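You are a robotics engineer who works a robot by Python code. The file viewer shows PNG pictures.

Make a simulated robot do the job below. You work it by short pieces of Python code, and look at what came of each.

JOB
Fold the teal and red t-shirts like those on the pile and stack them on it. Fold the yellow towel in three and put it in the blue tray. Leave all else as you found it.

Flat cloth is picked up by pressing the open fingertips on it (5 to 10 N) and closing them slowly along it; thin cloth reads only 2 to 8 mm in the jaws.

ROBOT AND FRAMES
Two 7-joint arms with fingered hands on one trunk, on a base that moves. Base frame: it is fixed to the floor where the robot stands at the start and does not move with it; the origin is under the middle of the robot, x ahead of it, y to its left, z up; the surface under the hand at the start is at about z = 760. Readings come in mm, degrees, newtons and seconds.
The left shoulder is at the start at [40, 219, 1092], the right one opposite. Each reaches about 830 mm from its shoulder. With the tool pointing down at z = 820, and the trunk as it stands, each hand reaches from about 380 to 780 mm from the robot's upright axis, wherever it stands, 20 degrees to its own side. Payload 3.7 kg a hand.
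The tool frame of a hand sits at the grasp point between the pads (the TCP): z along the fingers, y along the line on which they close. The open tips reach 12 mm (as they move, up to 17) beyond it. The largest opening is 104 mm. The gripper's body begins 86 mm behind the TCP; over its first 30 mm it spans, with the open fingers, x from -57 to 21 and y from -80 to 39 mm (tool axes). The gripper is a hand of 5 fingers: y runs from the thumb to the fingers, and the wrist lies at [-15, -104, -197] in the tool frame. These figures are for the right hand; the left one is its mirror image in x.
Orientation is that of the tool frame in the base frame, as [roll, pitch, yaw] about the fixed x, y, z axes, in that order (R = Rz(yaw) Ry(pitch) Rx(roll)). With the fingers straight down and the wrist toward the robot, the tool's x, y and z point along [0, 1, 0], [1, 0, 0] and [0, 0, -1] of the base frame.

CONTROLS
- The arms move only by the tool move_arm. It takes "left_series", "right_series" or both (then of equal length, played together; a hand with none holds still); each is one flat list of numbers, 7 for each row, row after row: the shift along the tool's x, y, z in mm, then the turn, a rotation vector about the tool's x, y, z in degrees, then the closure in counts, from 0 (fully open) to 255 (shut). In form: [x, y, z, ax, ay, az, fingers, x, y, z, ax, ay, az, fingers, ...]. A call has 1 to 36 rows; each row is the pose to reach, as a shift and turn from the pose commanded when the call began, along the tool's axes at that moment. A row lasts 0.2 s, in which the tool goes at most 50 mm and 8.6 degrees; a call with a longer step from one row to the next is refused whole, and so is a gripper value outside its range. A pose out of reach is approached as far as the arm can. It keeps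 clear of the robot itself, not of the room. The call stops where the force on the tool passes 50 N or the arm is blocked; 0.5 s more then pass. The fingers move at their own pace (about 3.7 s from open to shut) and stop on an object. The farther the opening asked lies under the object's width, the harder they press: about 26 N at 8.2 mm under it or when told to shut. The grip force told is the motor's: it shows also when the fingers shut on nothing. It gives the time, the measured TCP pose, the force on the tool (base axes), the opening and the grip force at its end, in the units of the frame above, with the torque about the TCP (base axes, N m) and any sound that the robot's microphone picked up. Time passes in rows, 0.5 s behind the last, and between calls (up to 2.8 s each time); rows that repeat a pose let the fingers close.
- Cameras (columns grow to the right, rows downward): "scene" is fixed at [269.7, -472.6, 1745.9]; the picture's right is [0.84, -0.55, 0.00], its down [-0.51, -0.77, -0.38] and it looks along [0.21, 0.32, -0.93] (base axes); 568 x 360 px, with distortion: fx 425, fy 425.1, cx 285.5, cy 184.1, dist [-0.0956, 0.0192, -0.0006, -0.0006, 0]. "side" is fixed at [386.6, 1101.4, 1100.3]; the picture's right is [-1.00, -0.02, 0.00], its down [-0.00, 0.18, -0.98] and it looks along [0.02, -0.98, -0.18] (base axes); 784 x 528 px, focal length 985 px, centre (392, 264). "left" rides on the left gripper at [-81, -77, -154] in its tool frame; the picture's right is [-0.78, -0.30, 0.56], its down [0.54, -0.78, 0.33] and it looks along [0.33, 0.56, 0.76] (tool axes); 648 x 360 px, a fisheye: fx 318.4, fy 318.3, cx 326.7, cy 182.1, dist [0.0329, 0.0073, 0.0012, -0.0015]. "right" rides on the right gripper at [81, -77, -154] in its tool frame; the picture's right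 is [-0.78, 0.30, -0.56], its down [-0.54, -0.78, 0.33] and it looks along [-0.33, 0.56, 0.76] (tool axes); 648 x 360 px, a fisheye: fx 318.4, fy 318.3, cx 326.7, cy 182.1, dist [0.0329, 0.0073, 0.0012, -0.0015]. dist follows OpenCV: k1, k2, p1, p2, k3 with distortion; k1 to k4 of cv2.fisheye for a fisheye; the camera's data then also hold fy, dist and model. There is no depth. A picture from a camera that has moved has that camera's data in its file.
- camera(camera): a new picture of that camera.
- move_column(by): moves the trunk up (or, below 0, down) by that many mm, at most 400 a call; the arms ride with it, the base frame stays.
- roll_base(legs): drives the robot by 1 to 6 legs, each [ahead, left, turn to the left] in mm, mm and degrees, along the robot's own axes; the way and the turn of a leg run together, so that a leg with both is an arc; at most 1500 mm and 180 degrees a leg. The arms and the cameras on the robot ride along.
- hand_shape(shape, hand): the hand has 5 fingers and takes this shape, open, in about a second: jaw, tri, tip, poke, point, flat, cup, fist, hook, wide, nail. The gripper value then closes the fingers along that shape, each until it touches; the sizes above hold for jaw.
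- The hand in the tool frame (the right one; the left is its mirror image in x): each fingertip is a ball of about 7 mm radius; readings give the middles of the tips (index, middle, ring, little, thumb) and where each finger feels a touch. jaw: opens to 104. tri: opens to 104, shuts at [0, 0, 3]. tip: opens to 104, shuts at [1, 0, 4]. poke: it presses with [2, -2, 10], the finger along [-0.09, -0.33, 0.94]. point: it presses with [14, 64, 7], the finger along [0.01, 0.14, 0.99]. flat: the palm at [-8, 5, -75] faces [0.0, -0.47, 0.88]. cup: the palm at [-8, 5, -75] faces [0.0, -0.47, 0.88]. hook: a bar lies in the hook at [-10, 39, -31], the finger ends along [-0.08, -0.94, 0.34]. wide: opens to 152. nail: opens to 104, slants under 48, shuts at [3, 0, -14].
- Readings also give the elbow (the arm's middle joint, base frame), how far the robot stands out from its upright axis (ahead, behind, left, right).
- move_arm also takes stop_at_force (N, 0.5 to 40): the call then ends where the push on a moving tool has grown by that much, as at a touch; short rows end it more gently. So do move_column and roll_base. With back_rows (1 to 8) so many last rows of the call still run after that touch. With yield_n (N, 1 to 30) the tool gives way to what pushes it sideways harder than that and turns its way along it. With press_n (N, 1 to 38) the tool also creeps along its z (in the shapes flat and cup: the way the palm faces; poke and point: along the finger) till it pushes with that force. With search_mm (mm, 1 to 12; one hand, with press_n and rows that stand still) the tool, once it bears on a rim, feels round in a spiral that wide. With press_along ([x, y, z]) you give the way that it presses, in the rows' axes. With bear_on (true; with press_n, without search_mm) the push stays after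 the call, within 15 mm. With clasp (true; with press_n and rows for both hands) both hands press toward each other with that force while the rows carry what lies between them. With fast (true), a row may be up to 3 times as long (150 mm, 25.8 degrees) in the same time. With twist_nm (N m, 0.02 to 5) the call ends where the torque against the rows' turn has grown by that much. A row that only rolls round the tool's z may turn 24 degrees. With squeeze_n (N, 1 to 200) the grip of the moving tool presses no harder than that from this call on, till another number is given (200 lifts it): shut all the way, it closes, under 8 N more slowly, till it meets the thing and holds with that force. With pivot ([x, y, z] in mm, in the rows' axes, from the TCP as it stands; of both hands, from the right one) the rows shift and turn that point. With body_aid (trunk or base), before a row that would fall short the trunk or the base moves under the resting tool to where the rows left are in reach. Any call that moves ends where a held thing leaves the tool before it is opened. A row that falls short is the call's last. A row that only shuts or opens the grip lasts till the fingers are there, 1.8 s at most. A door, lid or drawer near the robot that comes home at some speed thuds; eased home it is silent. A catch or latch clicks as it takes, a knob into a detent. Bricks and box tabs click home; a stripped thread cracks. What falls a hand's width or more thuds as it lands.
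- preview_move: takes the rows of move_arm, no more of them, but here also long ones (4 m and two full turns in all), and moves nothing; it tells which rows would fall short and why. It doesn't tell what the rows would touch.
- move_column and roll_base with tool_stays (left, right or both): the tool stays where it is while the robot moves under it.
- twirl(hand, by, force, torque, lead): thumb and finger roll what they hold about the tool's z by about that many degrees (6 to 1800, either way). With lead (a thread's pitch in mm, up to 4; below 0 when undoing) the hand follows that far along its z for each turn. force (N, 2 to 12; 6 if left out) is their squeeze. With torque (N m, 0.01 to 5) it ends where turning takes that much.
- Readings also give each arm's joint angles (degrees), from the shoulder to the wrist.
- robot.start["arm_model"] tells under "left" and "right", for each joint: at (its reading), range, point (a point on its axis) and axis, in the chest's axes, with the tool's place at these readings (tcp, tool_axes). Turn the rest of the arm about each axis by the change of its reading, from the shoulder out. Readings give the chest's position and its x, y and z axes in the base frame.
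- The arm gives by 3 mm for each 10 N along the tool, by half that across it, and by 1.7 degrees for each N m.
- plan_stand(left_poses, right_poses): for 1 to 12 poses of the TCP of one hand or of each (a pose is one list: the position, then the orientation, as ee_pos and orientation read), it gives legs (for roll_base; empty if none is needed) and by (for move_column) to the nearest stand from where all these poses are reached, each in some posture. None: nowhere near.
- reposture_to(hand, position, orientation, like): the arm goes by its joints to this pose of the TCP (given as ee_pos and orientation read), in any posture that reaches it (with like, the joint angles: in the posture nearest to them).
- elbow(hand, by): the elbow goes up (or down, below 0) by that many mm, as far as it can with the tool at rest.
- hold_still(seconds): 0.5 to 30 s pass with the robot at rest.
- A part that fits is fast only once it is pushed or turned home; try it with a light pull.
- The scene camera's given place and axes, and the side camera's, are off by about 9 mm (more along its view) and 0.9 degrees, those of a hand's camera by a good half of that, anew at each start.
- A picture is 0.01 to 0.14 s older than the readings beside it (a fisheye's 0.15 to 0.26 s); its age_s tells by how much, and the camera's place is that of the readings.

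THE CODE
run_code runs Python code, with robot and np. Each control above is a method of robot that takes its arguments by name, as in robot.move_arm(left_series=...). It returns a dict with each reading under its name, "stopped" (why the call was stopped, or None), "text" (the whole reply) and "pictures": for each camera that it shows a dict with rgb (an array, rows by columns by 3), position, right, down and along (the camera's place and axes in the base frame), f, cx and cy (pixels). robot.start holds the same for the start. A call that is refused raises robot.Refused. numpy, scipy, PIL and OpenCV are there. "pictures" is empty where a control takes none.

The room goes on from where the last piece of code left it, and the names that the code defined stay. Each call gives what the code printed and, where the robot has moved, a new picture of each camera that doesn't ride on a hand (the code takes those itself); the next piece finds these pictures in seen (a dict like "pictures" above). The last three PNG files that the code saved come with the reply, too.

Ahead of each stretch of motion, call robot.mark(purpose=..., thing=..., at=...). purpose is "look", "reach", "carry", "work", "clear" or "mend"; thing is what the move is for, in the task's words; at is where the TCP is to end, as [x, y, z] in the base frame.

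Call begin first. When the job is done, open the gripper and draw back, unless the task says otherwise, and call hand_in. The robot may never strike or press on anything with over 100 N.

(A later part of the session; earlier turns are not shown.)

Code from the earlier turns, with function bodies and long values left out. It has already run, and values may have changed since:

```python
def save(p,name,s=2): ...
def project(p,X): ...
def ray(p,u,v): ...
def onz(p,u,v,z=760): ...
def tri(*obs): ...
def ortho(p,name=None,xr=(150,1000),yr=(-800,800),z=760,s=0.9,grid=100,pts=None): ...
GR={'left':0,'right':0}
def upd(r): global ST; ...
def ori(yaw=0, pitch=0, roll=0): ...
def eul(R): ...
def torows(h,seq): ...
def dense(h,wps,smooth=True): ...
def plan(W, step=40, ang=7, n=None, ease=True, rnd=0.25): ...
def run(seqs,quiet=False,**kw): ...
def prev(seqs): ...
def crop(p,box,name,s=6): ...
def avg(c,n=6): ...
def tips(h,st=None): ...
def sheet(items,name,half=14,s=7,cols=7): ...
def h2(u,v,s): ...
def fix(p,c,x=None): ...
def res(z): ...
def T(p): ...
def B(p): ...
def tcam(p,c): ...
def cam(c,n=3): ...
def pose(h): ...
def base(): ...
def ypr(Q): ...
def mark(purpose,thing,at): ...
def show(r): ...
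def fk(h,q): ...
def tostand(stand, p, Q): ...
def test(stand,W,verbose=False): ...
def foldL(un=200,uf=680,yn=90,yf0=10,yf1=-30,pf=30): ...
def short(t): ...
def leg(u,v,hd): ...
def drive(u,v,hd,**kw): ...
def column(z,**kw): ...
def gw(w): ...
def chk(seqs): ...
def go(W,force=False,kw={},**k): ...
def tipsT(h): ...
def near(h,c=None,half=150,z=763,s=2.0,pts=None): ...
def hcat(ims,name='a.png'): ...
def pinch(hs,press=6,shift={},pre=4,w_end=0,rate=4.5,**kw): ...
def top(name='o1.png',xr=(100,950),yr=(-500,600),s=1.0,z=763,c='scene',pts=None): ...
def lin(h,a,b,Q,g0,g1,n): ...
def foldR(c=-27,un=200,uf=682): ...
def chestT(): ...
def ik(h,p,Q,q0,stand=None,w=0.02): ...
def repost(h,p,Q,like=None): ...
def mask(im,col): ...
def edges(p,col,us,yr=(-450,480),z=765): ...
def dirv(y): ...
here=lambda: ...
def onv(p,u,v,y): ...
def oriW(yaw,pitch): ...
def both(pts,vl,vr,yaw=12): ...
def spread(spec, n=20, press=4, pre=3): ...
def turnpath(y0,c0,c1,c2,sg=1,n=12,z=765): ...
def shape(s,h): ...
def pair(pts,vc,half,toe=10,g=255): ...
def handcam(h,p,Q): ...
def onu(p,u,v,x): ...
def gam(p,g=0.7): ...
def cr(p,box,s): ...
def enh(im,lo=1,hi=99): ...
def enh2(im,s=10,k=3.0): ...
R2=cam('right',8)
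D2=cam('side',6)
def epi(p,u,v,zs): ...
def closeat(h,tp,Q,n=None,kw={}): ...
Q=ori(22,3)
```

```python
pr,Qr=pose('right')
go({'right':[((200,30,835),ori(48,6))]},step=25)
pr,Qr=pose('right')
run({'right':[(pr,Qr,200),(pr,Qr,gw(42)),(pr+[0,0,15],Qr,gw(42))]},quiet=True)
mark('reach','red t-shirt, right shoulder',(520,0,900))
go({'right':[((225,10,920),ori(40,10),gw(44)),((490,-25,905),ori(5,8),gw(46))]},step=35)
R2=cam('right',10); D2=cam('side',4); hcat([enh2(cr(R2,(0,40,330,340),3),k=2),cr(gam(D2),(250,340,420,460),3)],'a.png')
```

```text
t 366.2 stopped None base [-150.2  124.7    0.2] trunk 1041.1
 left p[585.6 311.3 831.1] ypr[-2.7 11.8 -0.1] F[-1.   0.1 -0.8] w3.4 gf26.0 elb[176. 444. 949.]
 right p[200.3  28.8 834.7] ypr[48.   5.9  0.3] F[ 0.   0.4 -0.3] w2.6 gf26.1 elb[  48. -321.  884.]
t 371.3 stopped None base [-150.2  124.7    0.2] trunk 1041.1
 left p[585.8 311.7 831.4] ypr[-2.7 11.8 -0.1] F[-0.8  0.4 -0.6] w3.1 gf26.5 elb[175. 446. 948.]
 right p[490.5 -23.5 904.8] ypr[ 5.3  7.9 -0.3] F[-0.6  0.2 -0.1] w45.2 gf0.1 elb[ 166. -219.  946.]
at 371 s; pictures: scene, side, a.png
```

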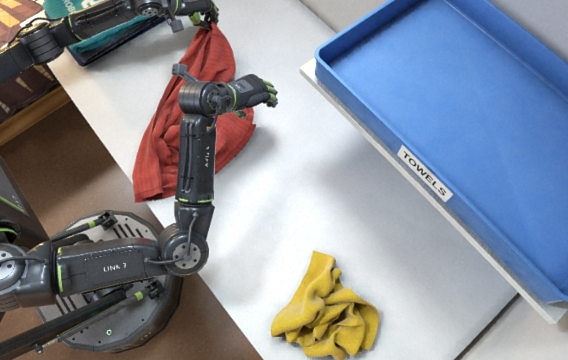

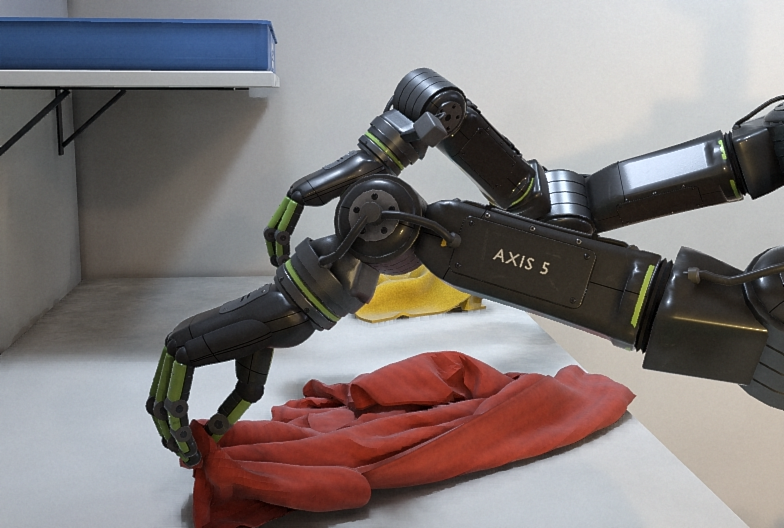

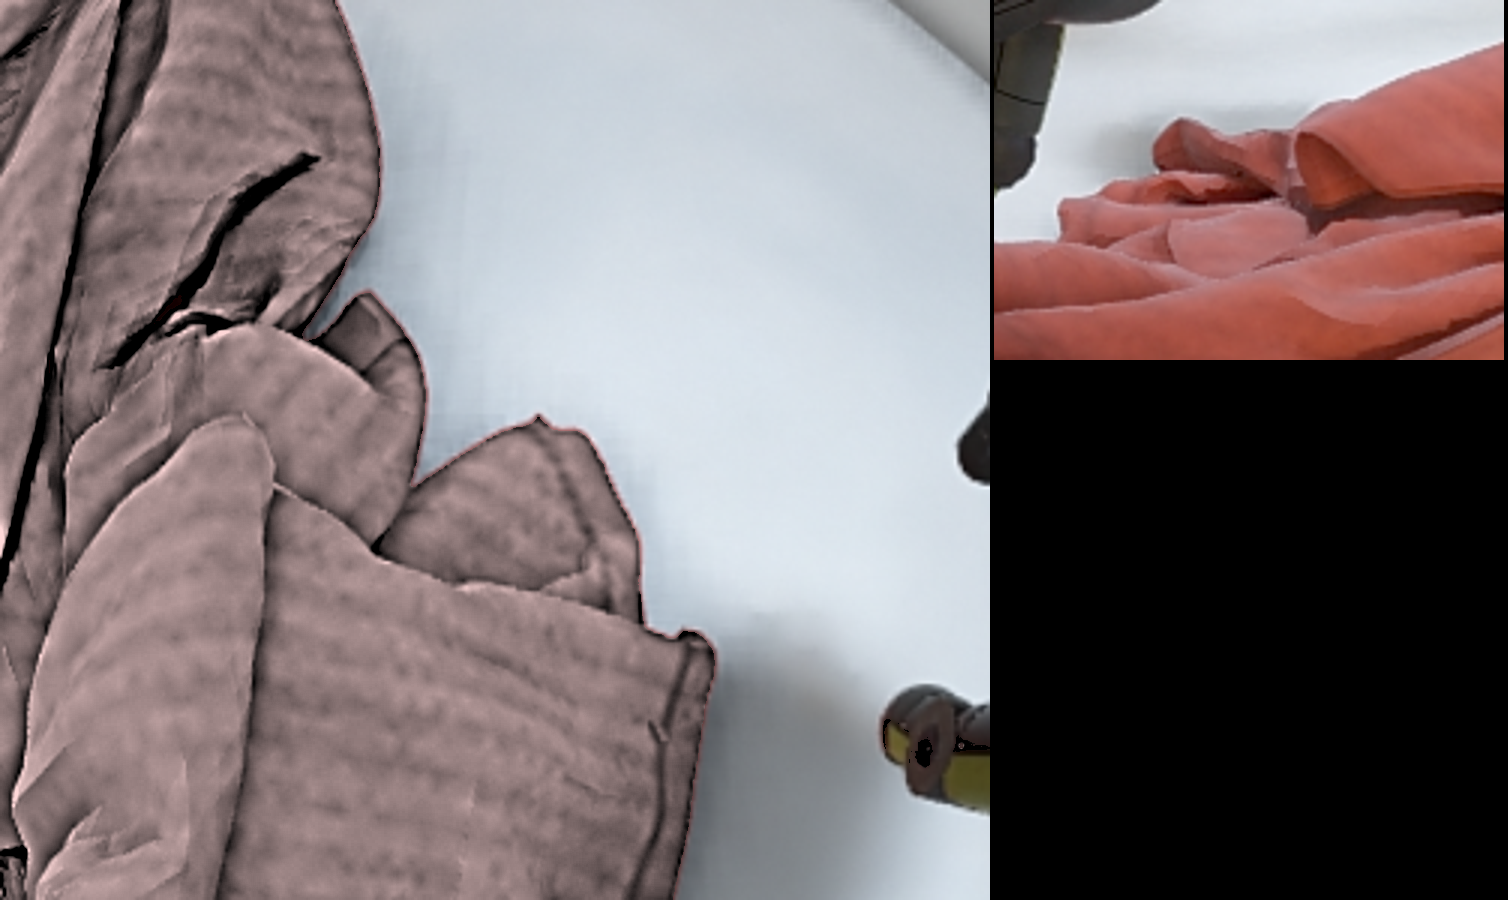

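```python
print(tri((R2,540/3,40+418/3),(D2,250+(1185-994)/3,340+120/3)))
for uv in [(540,418),(640,540),(415,490),(560,598),(460,585),(690,635)]: print(onz(R2,uv[0]/3,40+uv[1]/3,780))
hcat([near('right',c=(500,60),half=90,z=780,s=2.5,pts=[])])
```

```text
(array([505.2,  72.4, 812.5]), [10.6, 10.6])
[535.6  74.5 780. ]
[522.3  27.4 780. ]
[491.6  89.8 780. ]
[491.5  37.8 780. ]
[476.9  63.2 780. ]
[505.6  -0.7 780. ]
at 371 s; pictures: a.png
```

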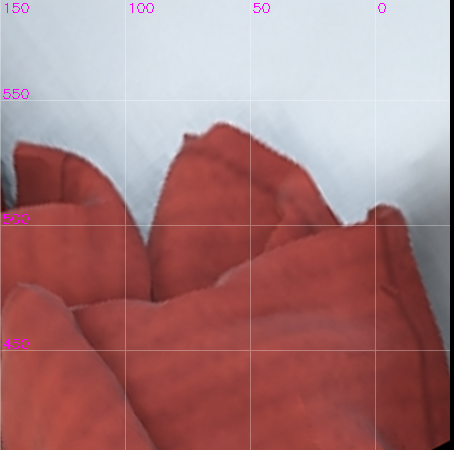

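```python
Q=ori(8,3)
go({'right':[((518,62,850),Q,gw(48)),((519,70,786),Q,gw(48))]},step=24)
r=pinch(['right'],press=6,pre=6)
R2=cam('right',4); L2=cam('left',4); hcat([gam(L2)['rgb'],gam(R2)['rgb']],'a.png')
```

```text
t 373.5 stopped None base [-150.2  124.7    0.2] trunk 1040.4
 left p[585.5 312.2 831. ] ypr[-2.7 11.8 -0.1] F[-0.8  0.4 -0.5] w3.1 gf26.4 elb[175. 446. 948.]
 right p[518.6  70.1 784.5] ypr[7.6 3.  0.1] F[-0.2  0.4 -0.2] w47.6 gf0.2 elb[ 179. -138.  916.]
t 380.2 stopped None base [-150.2  124.7    0.2] trunk 1040.6
 left p[585.1 312.3 831.2] ypr[-2.7 11.8 -0.1] F[-0.5  0.6 -0.7] w3.1 gf26.6 elb[176. 445. 948.]
 right p[519.9  70.7 773.4] ypr[7.7 3.4 0.1] F[-0.2  0.5  6.7] w8.3 gf26.0 elb[ 176. -137.  911.]
at 381 s; pictures: scene, side, a.png
```

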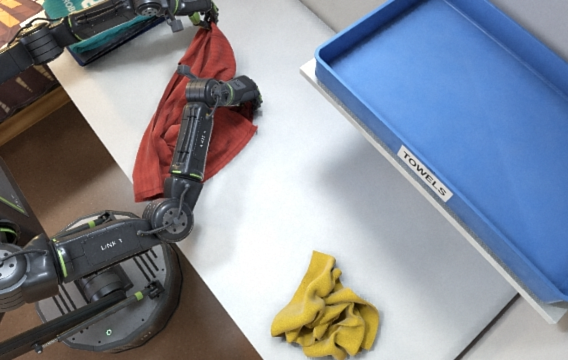

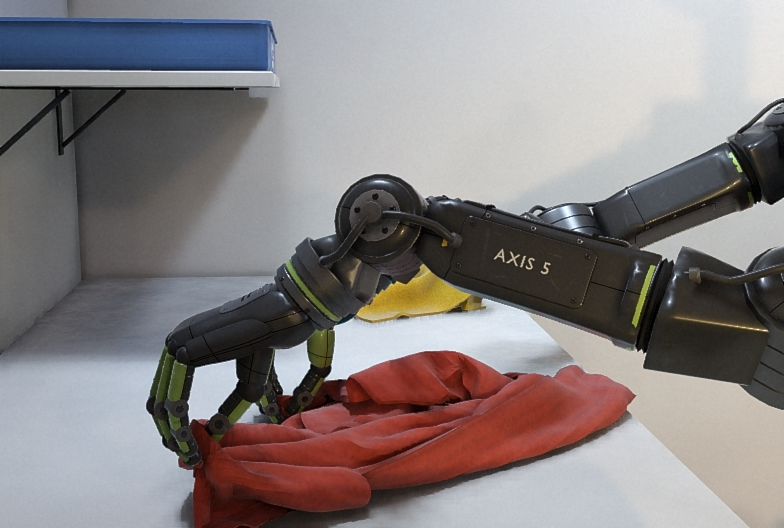

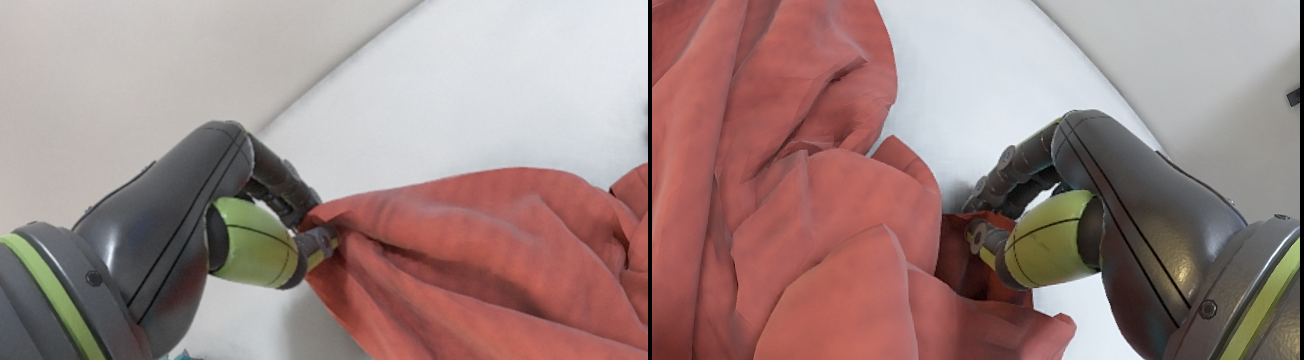

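```python
mark('work','red t-shirt, hang it out by the shoulders',(380,-75,1460))
go({'left':[((550,312,900),ori(-3,14)),((470,320,1080),ori(0,22)),((380,325,1300),ori(0,30))],'right':[((520,45,860),ori(6,10)),((470,-50,1080),ori(0,22)),((380,-75,1300),ori(0,30))]},step=30)
column(1200)
D2=cam('side',4);R2=cam('right',4); L2=cam('left',4); hcat([gam(L2)['rgb'],gam(R2)['rgb']],'a.png')
```

```text
t 386.6 stopped None base [-150.2  124.7    0.2] trunk 1041.0
 left p[ 379.9  324.6 1299.7] ypr[-0.  29.8  0. ] F[ 0.1 -0.  -1.5] w3.1 gf26.2 elb[ 151.  477. 1164.]
 right p[ 383.   -76.1 1297.2] ypr[ 0.5 29.6 -0.3] F[-1.4 -0.1  0.2] w4.4 gf26.3 elb[ 161. -215. 1154.]
t 389.4 stopped None base [-150.1  124.7    0.2] trunk 1199.5
 left p[ 379.9  323.9 1458.3] ypr[-0.  29.8  0. ] F[-0.1  0.2 -1. ] w3.1 gf25.8 elb[ 150.  478. 1324.]
 right p[ 382.9  -75.1 1455.9] ypr[ 0.5 29.6 -0.3] F[-1.5  0.2  0.1] w4.4 gf26.2 elb[ 160. -217. 1314.]
at 395 s; pictures: scene, side, a.png
```

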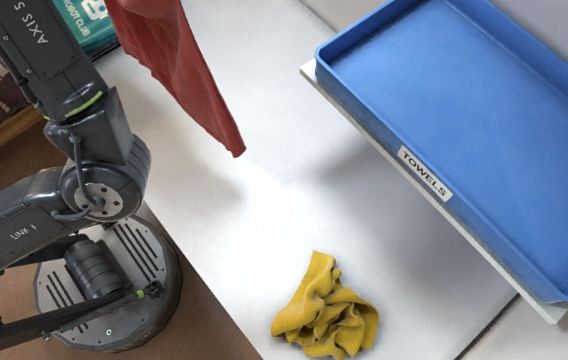

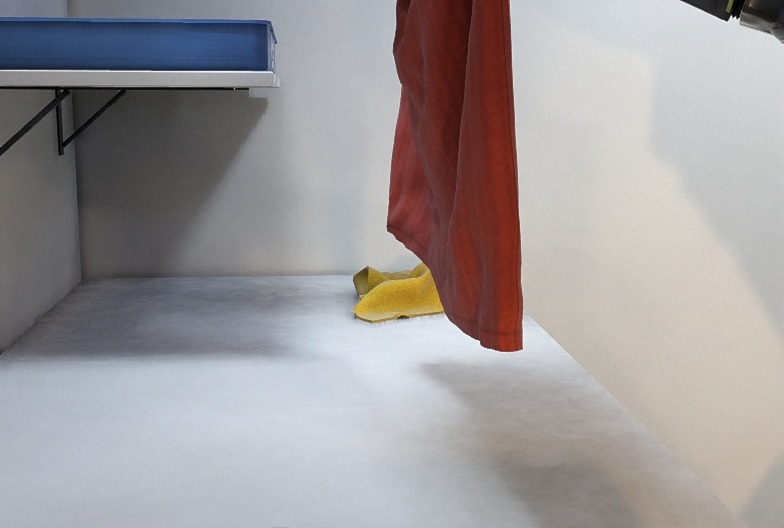

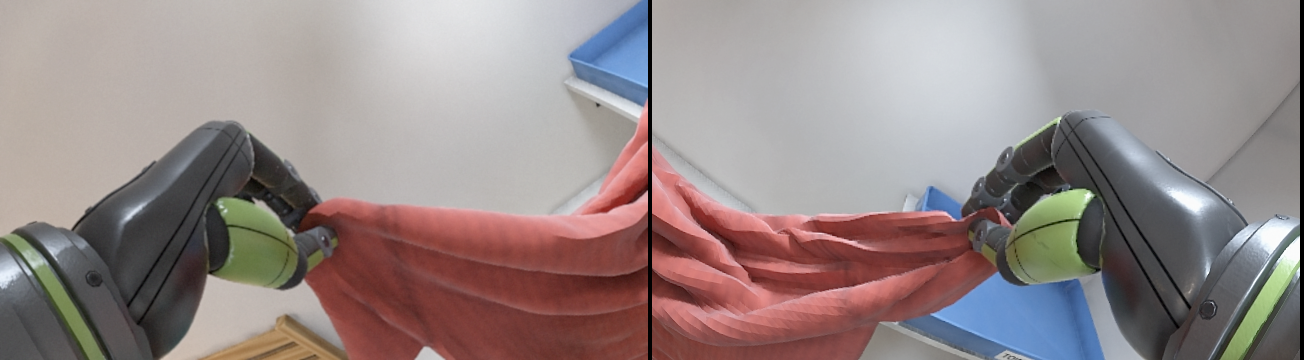

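```python
go({'left':[((380,400,1465),ori(0,25))],'right':[((380,-160,1445),ori(0,25))]},step=16,kw=dict(stop_at_force=3))
R2=cam('right',4); L2=cam('left',4); hcat([gam(L2)['rgb'],gam(R2)['rgb']],'a.png')
```

```text
t 400.0 stopped None base [-150.2  124.7    0.2] trunk 1199.5
 left p[ 380.3  400.1 1465.9] ypr[-0.3 25.1  0. ] F[-0.2 -0.4 -1.3] w3.1 gf26.4 elb[ 133.  503. 1329.]
 right p[ 379.9 -160.4 1445.5] ypr[ 0.  25.1  0.2] F[-1.   0.5  0.1] w4.4 gf26.3 elb[ 142. -257. 1305.]
at 401 s; pictures: scene, side, a.png
```

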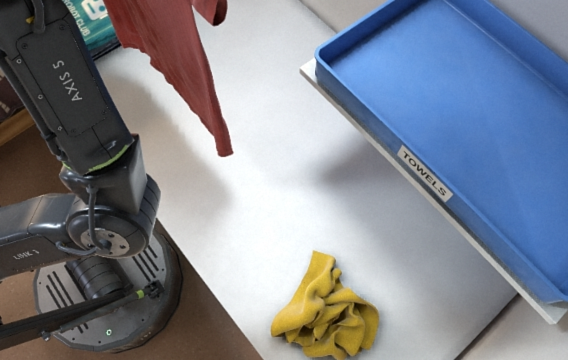

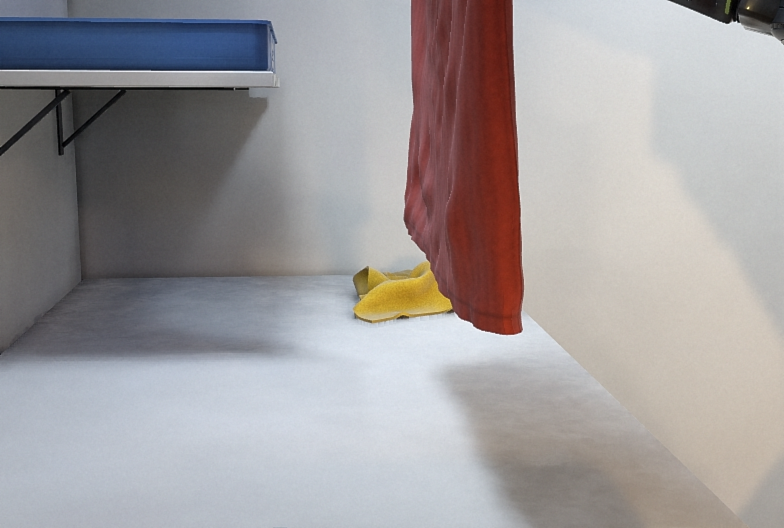

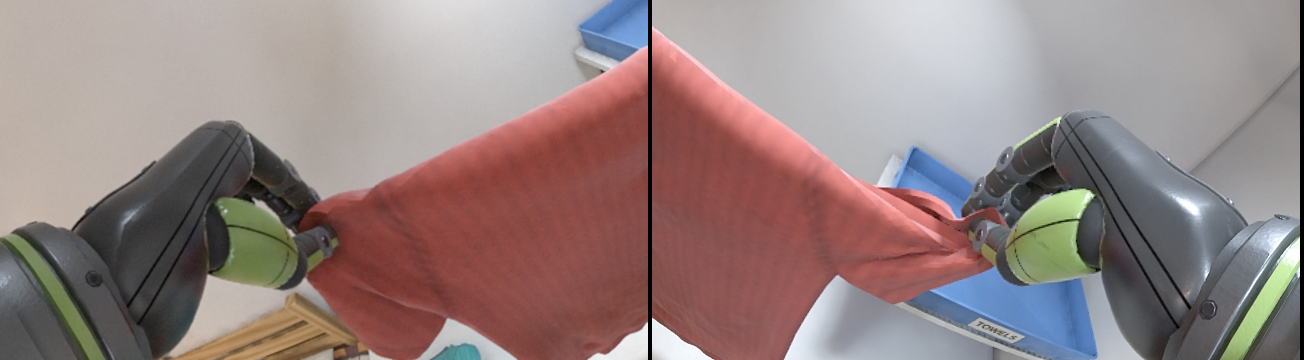

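```python
S2=cam('scene');D2=cam('side'); print('hem R',tri((S2,226,156),(D2,408,228)))
mark('carry','red t-shirt, lay it flat on the table',(690,410,900))
drive(-425,130,0)
column(1040)
pl,_=pose('left');pr,_=pose('right')
go({'left':[((120,414,960),ori(0,25))],'right':[((112,-154,945),ori(0,25))]},step=35)
R2=cam('right',4); L2=cam('left',4); hcat([gam(L2)['rgb'],gam(R2)['rgb']],'a.png')
```

```text
hem R (array([ 368.5, -106.2,  937.4]), [10.5, 10.5])
t 403.5 stopped None base [-425.2  130.4   -0.3] trunk 1199.5
 left p[ 106.6  404.5 1466.5] ypr[-0.4 25.2 -0. ] F[ 0.5 -0.5 -0.8] w3.1 gf25.8 elb[-140.  508. 1329.]
 right p[ 104.5 -155.8 1446.2] ypr[-0.2 25.2  0.2] F[-1.   1.1  0.4] w4.4 gf26.1 elb[-131. -252. 1305.]
t 406.3 stopped None base [-425.1  130.4   -0.3] trunk 1039.9
 left p[ 108.   404.1 1306.6] ypr[-0.4 25.1  0. ] F[-0.1 -0.4 -1.6] w3.1 gf26.2 elb[-139.  508. 1170.]
 right p[ 106.  -155.6 1286.8] ypr[-0.1 25.1  0.2] F[-1.5  0.5  0. ] w4.4 gf25.9 elb[-131. -250. 1145.]
t 409.9 stopped None base [-425.1  130.4   -0.3] trunk 1039.0
 left p[119.5 414.1 959. ] ypr[ 0.1 25.  -0.1] F[ 0.  -0.8 -1.4] w3.1 gf25.4 elb[-232.  613.  945.]
 right p[ 112.3 -154.1  943.7] ypr[ 0.  25.  -0.1] F[-1.2  0.8  0.3] w4.2 gf26.5 elb[-241. -349.  927.]
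at 411 s; pictures: scene, side, a.png
```

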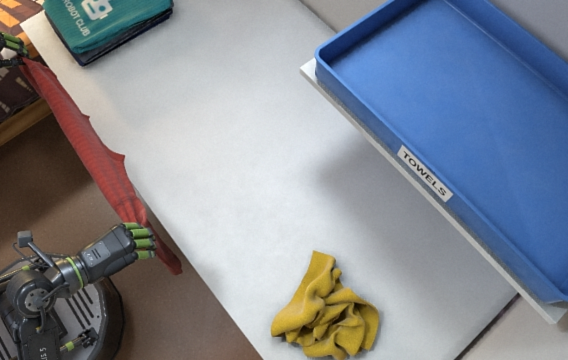

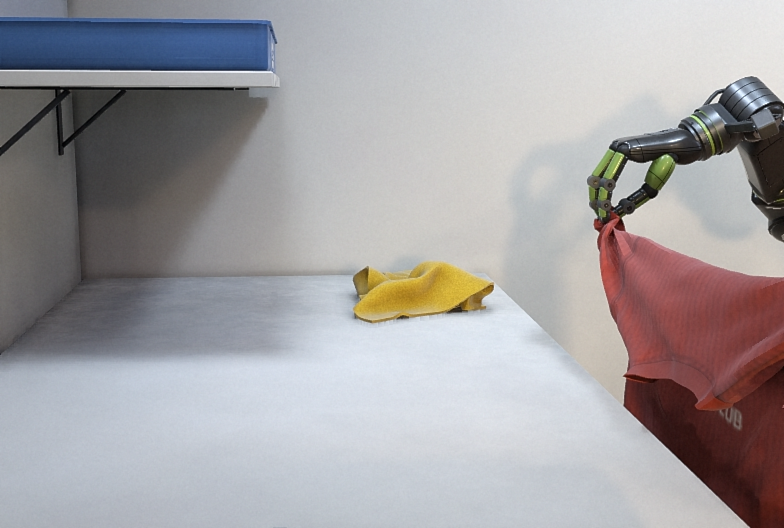

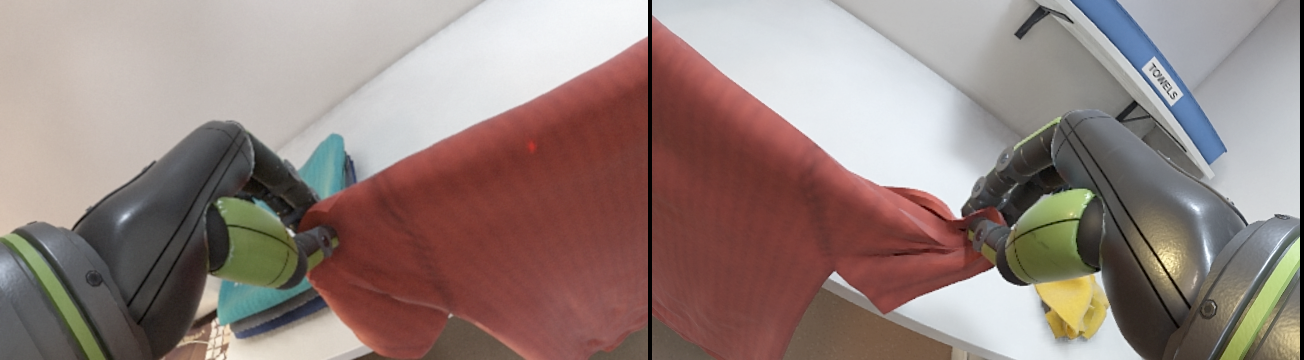

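```python
drive(-30,130,0)
top(s=1.0,xr=(100,900),yr=(-350,520))
```

```text
t 413.6 stopped None base [-29.  130.8   0.5] trunk 1038.9
 left p[512.9 419.1 958.7] ypr[ 0.4 24.9 -0.1] F[-0.4 -1.1 -1.3] w3.1 gf26.2 elb[159. 616. 945.]
 right p[ 508.9 -148.9  943.7] ypr[ 0.4 24.9 -0.1] F[-1.5  0.7  0.3] w4.2 gf25.7 elb[ 156. -347.  927.]
at 415 s; pictures: scene, side, o1.png
```

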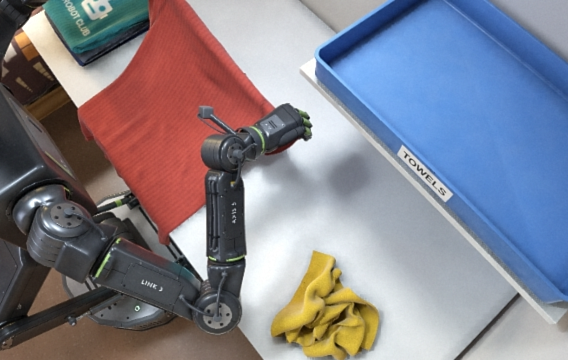

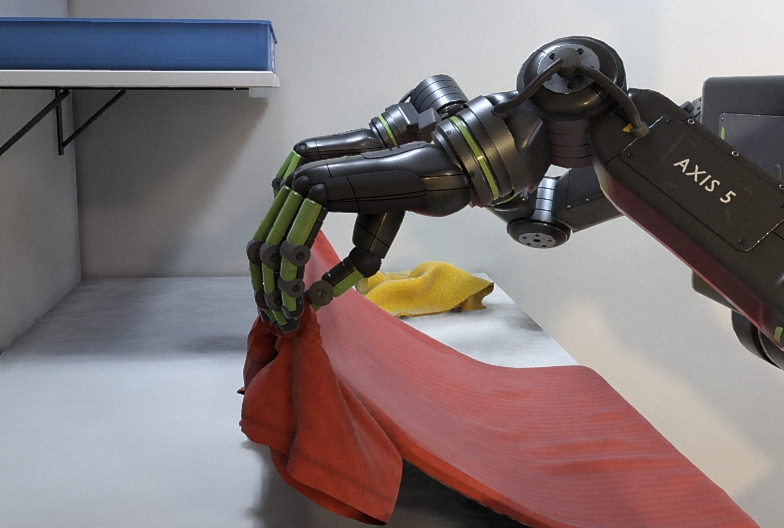

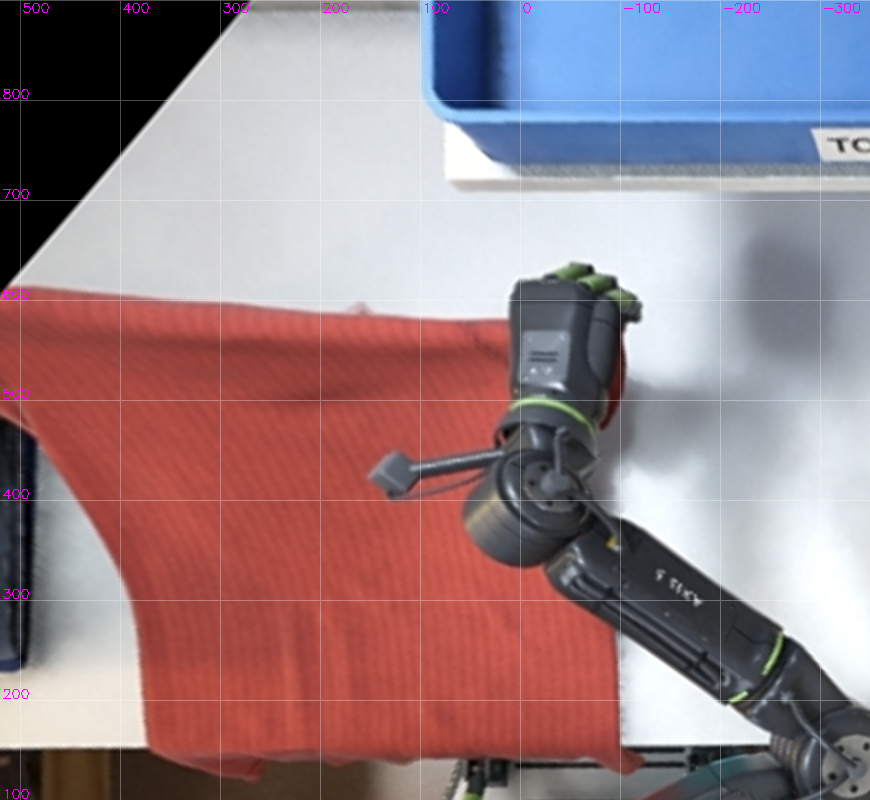

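```python
def two(pts,vl=415,vr=-153,du=-12,dz=-8): return {'left':[((u,vl,z),ori(0,p)) for u,z,p in pts],'right':[((u+du,vr,z+dz),ori(0,p)) for u,z,p in pts]}
go(two([(620,925,32),(690,905,36),(688,885,36),(668,855,36)]),step=22,rnd=0.1)
top(s=1.0,xr=(100,900),yr=(-350,520))
```

```text
t 419.9 stopped None base [-28.9 130.8   0.5] trunk 1039.4
 left p[667.6 415.1 855.6] ypr[-0.2 36.1  0.1] F[ 0.1 -0.4 -1. ] w3.1 gf26.2 elb[205. 545. 880.]
 right p[ 655.5 -152.8  847.4] ypr[ 0.1 36.   0.2] F[-1.7  0.3  1. ] w4.2 gf25.9 elb[ 194. -279.  864.]
at 420 s; pictures: scene, side, o1.png
```

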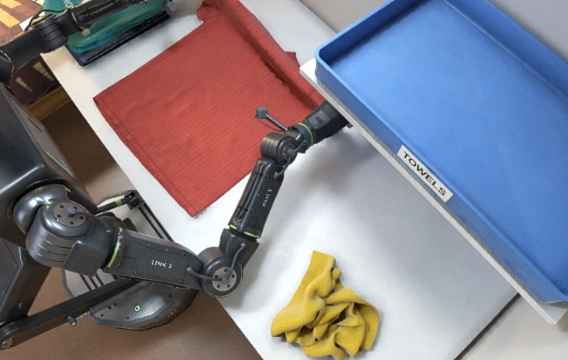

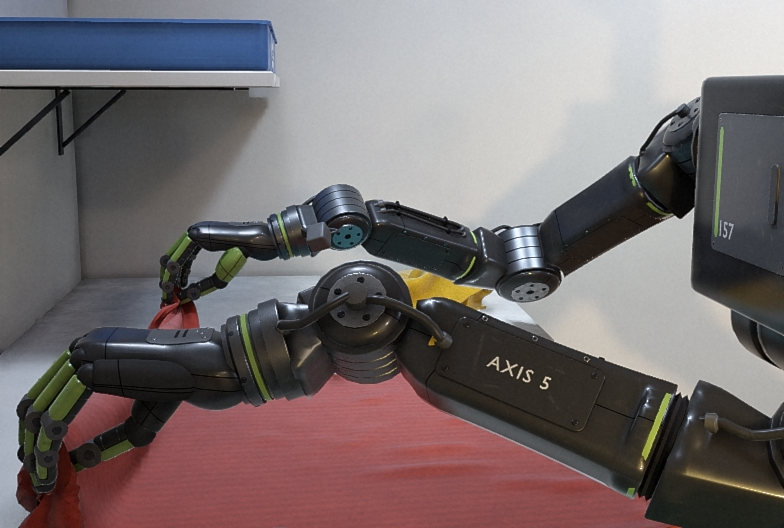

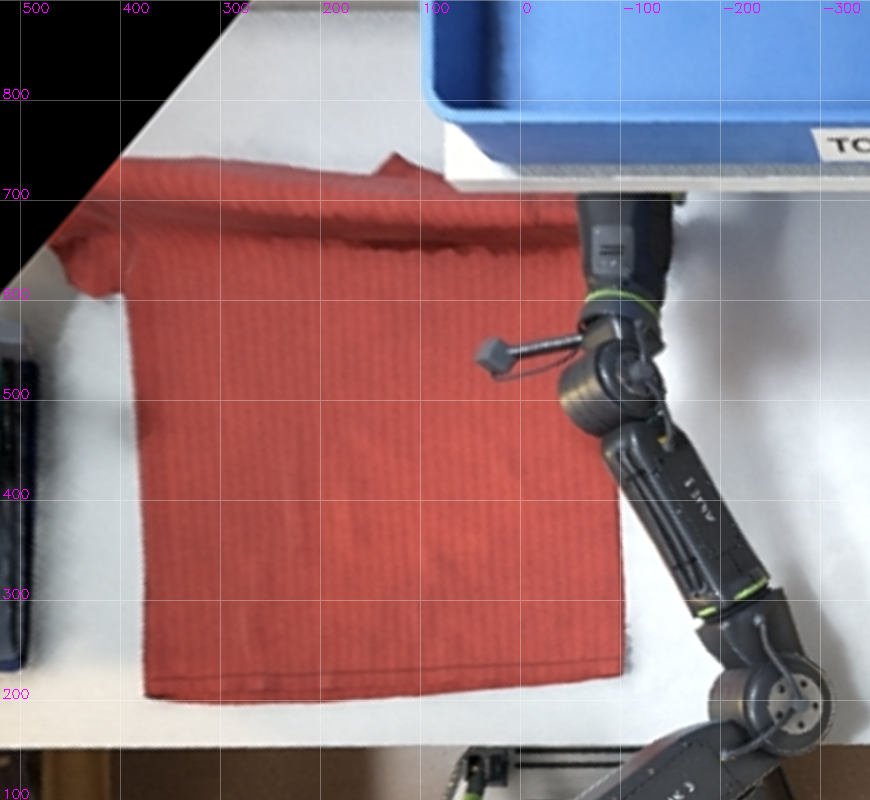

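```python
go(two([(676,830,32),(695,795,22)],vl=418,vr=-156,dz=-2),step=10,rnd=0.1)
top(s=1.0,xr=(100,900),yr=(-350,520)); R2=cam('right',4); L2=cam('left',4); hcat([gam(L2)['rgb'],gam(R2)['rgb']],'a.png')
```

```text
t 422.4 stopped None base [-28.9 130.8   0.5] trunk 1038.7
 left p[694.9 417.6 795. ] ypr[-0.1 22.2  0.1] F[-0.1 -0.3 -0.3] w3.1 gf25.8 elb[243. 515. 898.]
 right p[ 682.6 -155.8  793.4] ypr[ 0.1 22.  -0.3] F[-1.4  0.4  0.7] w4.2 gf26.3 elb[ 234. -256.  886.]
at 422 s; pictures: scene, side, o1.png, a.png
```

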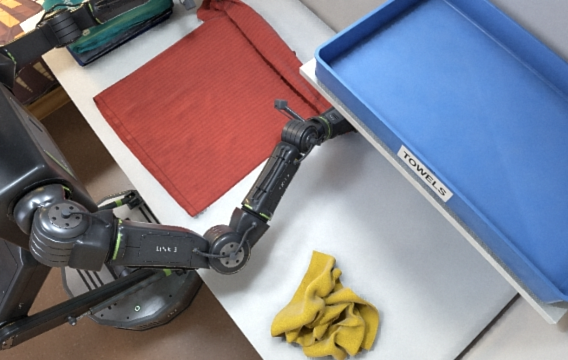

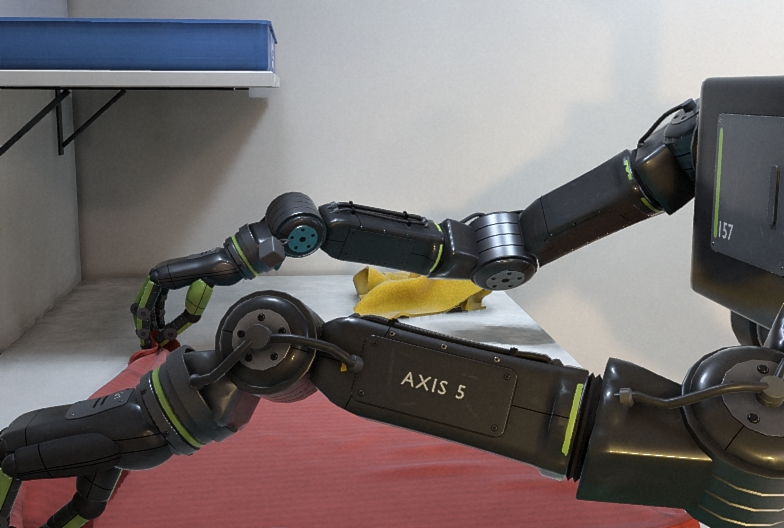

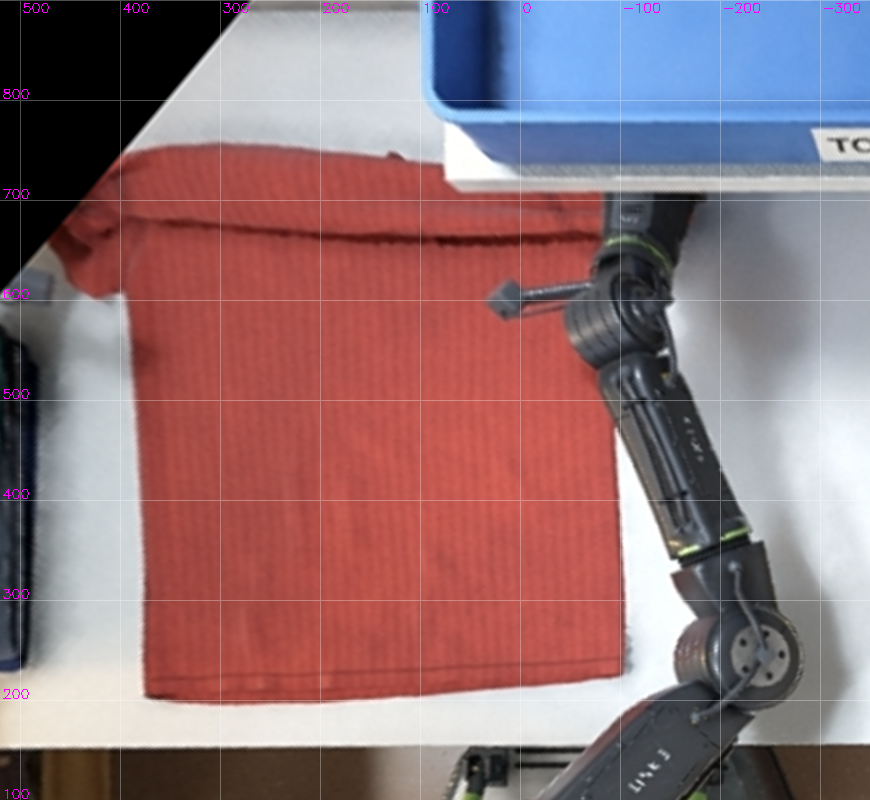

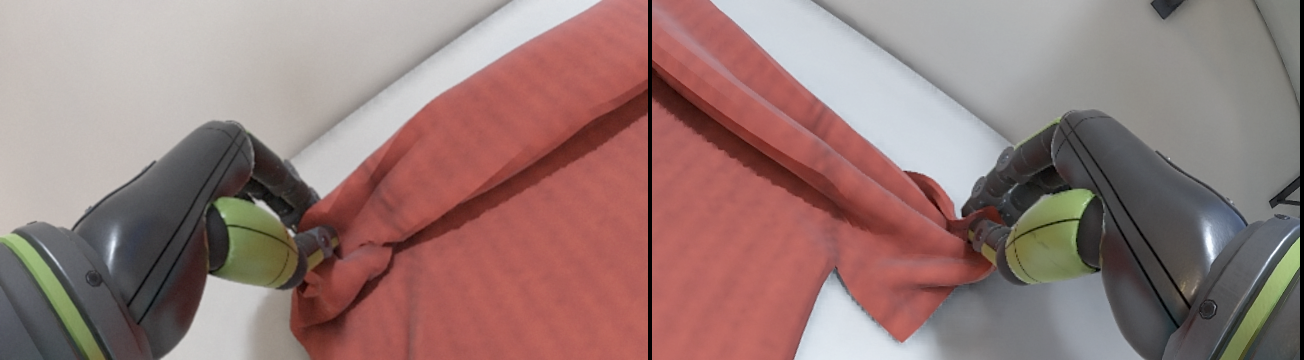

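```python
mark('mend','red t-shirt, unroll the collar part',(590,415,795))
go(two([(680,830,24),(630,825,24),(592,797,20)],vl=416,vr=-156,dz=-2),step=16,rnd=0.15)
top(s=1.0,xr=(100,900),yr=(-350,520)); R2=cam('right',4); L2=cam('left',4); hcat([gam(L2)['rgb'],gam(R2)['rgb']],'a.png')
```

```text
t 425.3 stopped None base [-28.9 130.8   0.5] trunk 1039.4
 left p[592.1 415.8 797.1] ypr[ 0.2 20.  -0.4] F[ 0.1 -0.3 -0.5] w3.1 gf26.0 elb[176. 574. 885.]
 right p[ 581.2 -156.2  794.9] ypr[-0.1 20.1  0.1] F[-0.9  0.4  0.3] w4.2 gf25.9 elb[ 166. -312.  876.]
at 425 s; pictures: scene, side, o1.png, a.png
```

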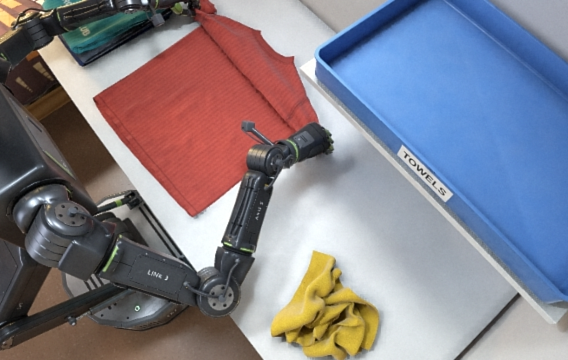

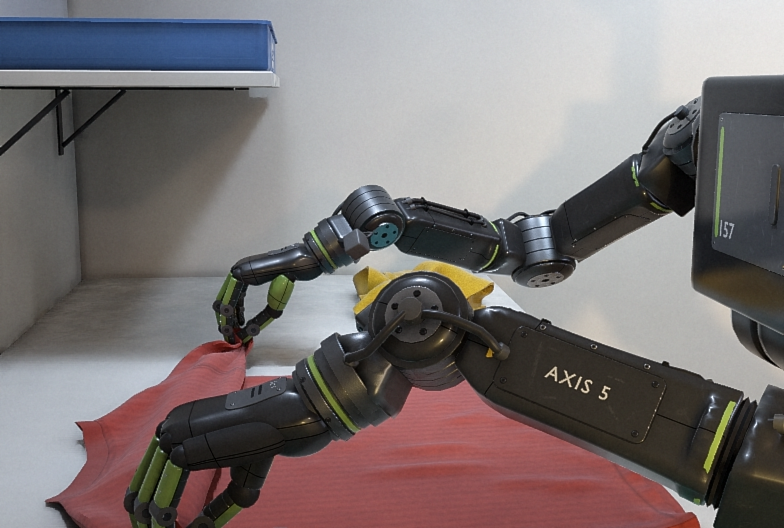

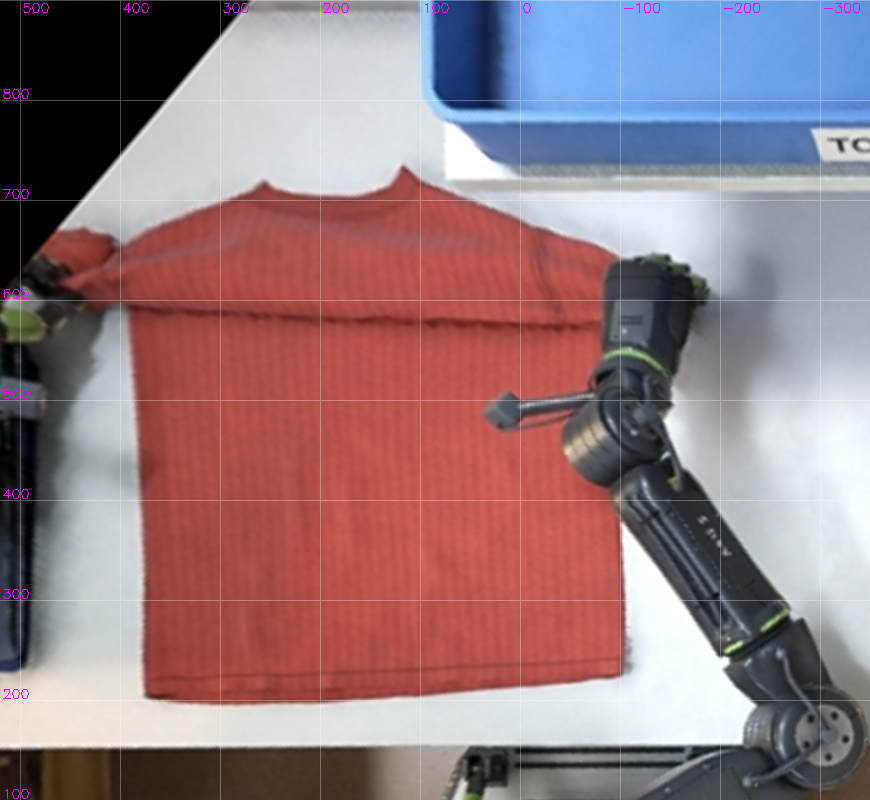

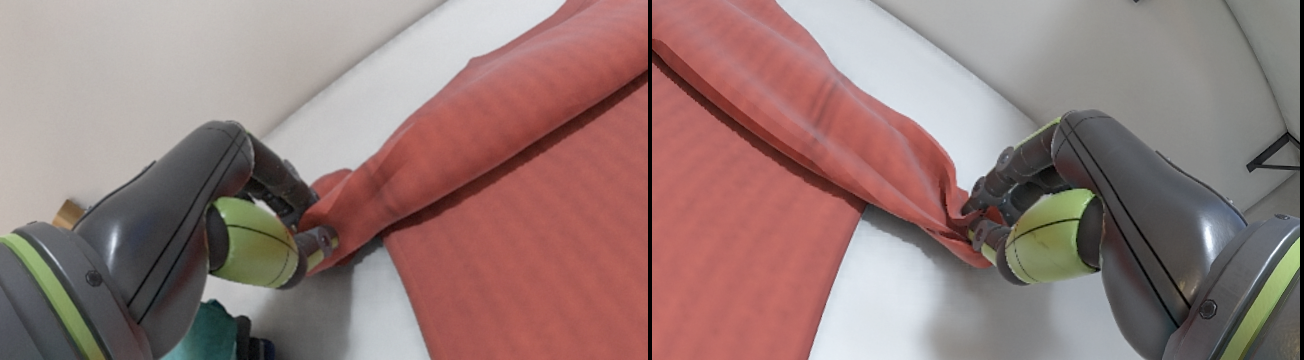

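```python
def letgo(hs,w=32,up=8,n=6):
    sq={h:lin(h,pose(h)[0],pose(h)[0]+[0,0,up],pose(h)[1],232,gw(w),n) for h in hs}
    return run(sq,quiet=True)
mark('reach','red t-shirt, shoulders',(686,285,785))
letgo(['left','right'])
go({'left':[((590,415,850),ori(0,20),gw(32)),((615,300,865),ori(-8,22,-5),235)],'right':[((580,-156,848),ori(0,20),gw(32)),((625,70,865),ori(8,22,5),235)]},step=30)
drive(35,160,0)
top(s=1.0,xr=(100,900),yr=(-350,560)); R2=cam('right',4); L2=cam('left',4); hcat([near('left',c=(660,250),half=150,z=772,s=1.6,pts=[]),near('right',c=(660,130),half=150,z=772,s=1.6,pts=[])],'a.png')
```

```text
t 429.6 stopped None base [-28.9 130.8   0.5] trunk 1039.1
 left p[616.1 300.3 864.1] ypr[-8.  21.7 -4.6] F[-0.3  0.1 -0.8] w6.5 gf0.1 elb[237. 522. 897.]
 right p[625.6  70.1 865.5] ypr[ 8.2 22.   4.6] F[-1.  -0.3  0.3] w7.8 gf0.1 elb[ 274. -176.  884.]
t 431.2 stopped None base [ 36.3 163.1  -0.2] trunk 1038.8
 left p[681.1 324.1 864.3] ypr[-8.4 21.7 -5. ] F[-0.1  0.3 -0.6] w6.2 gf0.1 elb[304. 549. 897.]
 right p[688.6  93.9 865.4] ypr[ 7.5 22.1  5. ] F[-1.1 -0.4  0.3] w6.8 gf0.0 elb[ 335. -150.  883.]
at 431 s; pictures: scene, side, o1.png, a.png
```

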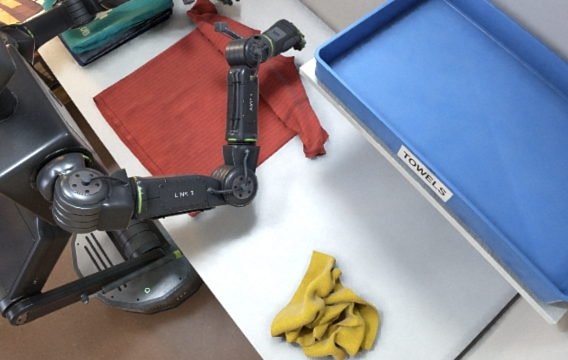

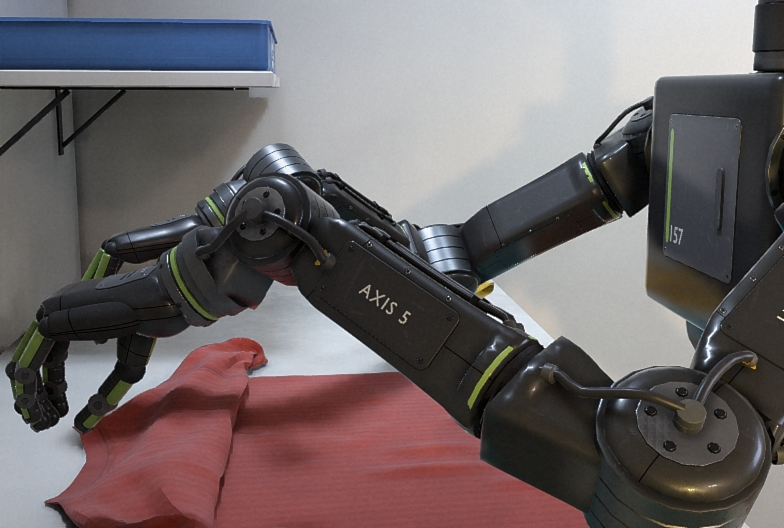

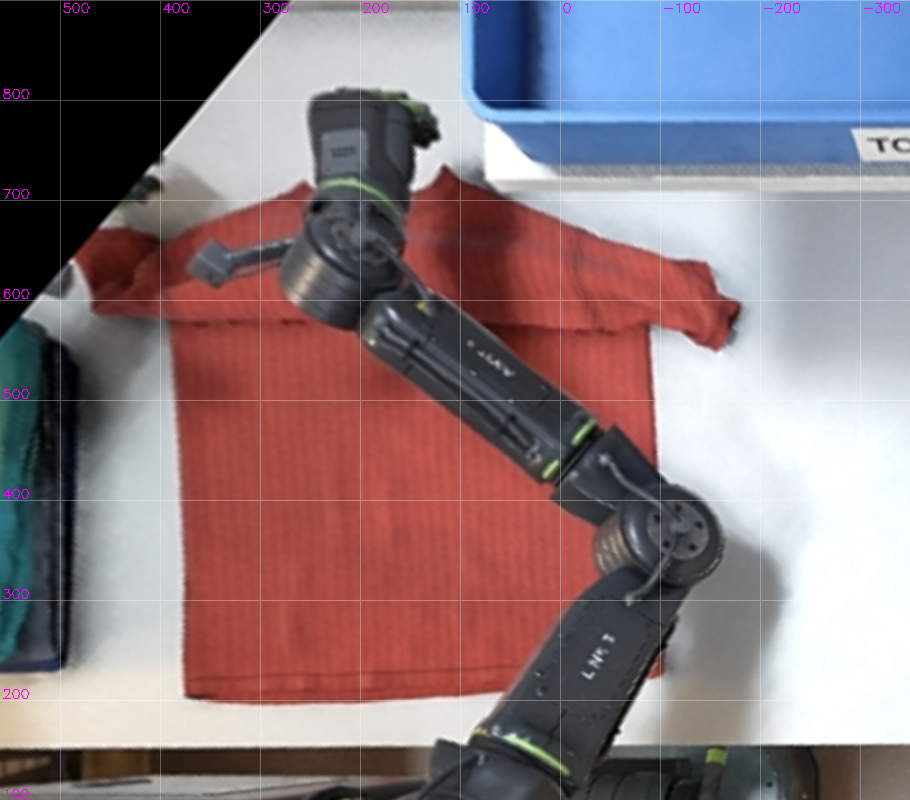

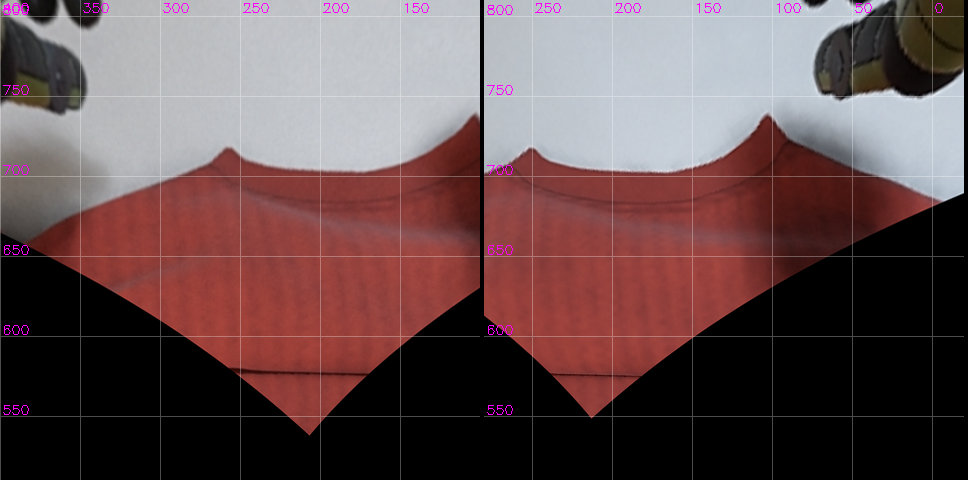

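```python
mark('work','red t-shirt, pull it straight',(805,240,777))
QL=ori(-8,16,-6);QR=ori(8,16,6)
go({'left':[((696,270,830),QL,235),((696,263,781),QL,235)],'right':[((708,88,830),QR,235),((708,88,781),QR,235)]},step=22)
PA=[0,-0.28,0.96]
pl,Ql=pose('left');pr,Qr=pose('right')
run({'left':[(pl,Ql,235)]*8,'right':[(pr,Qr,235)]*8},press_n=5,press_along=PA)
pl,Ql=pose('left');pr,Qr=pose('right')
sq={'left':lin('left',pl,pl+[100,-25,0],Ql,235,235,9),'right':lin('right',pr,pr+[100,-25,0],Qr,235,235,9)}
if chk(sq): run(sq,press_n=5,press_along=PA)
top(s=1.0,xr=(100,900),yr=(-350,560))
```

```text
t 433.1 stopped None base [ 36.3 163.1  -0.2] trunk 1039.0
 left p[696.2 262.6 781.7] ypr[-8.  16.1 -6. ] F[ 0.1  0.7 -0.3] w6.2 gf0.0 elb[321. 493. 871.]
 right p[707.7  87.6 780.6] ypr[ 7.9 15.8  6. ] F[-0.7 -0.2  0.3] w6.8 gf0.0 elb[ 329. -136.  867.]
  >> the left forearm leant on something, up to 10 N
t 435.4 stopped None base [ 36.3 163.1  -0.2] trunk 1039.0
 left p[695.9 262.  779.1] ypr[-8.1 16.2 -6. ] F[0.5 0.7 4.9] w7.8 gf0.1 elb[320. 492. 869.]
 right p[708.2  87.6 778.6] ypr[ 7.9 16.   6. ] F[-0.6 -1.1  6.3] w7.8 gf0.1 elb[ 329. -135.  866.]
  >> the left forearm leant on something, up to 22 N
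t 437.7 stopped None base [ 36.3 163.1  -0.2] trunk 1038.9
 left p[794.6 236.1 778.8] ypr[-8.2 15.6 -6.2] F[-1.6  0.6  4. ] w7.0 gf0.0 elb[373. 398. 928.]
 right p[808.   64.3 779.4] ypr[ 7.8 16.   6.3] F[-2.1  0.4  4.9] w7.8 gf0.0 elb[375. -69. 938.]
  >> the left forearm leant on something, up to 19 N
at 438 s; pictures: scene, side, o1.png
```

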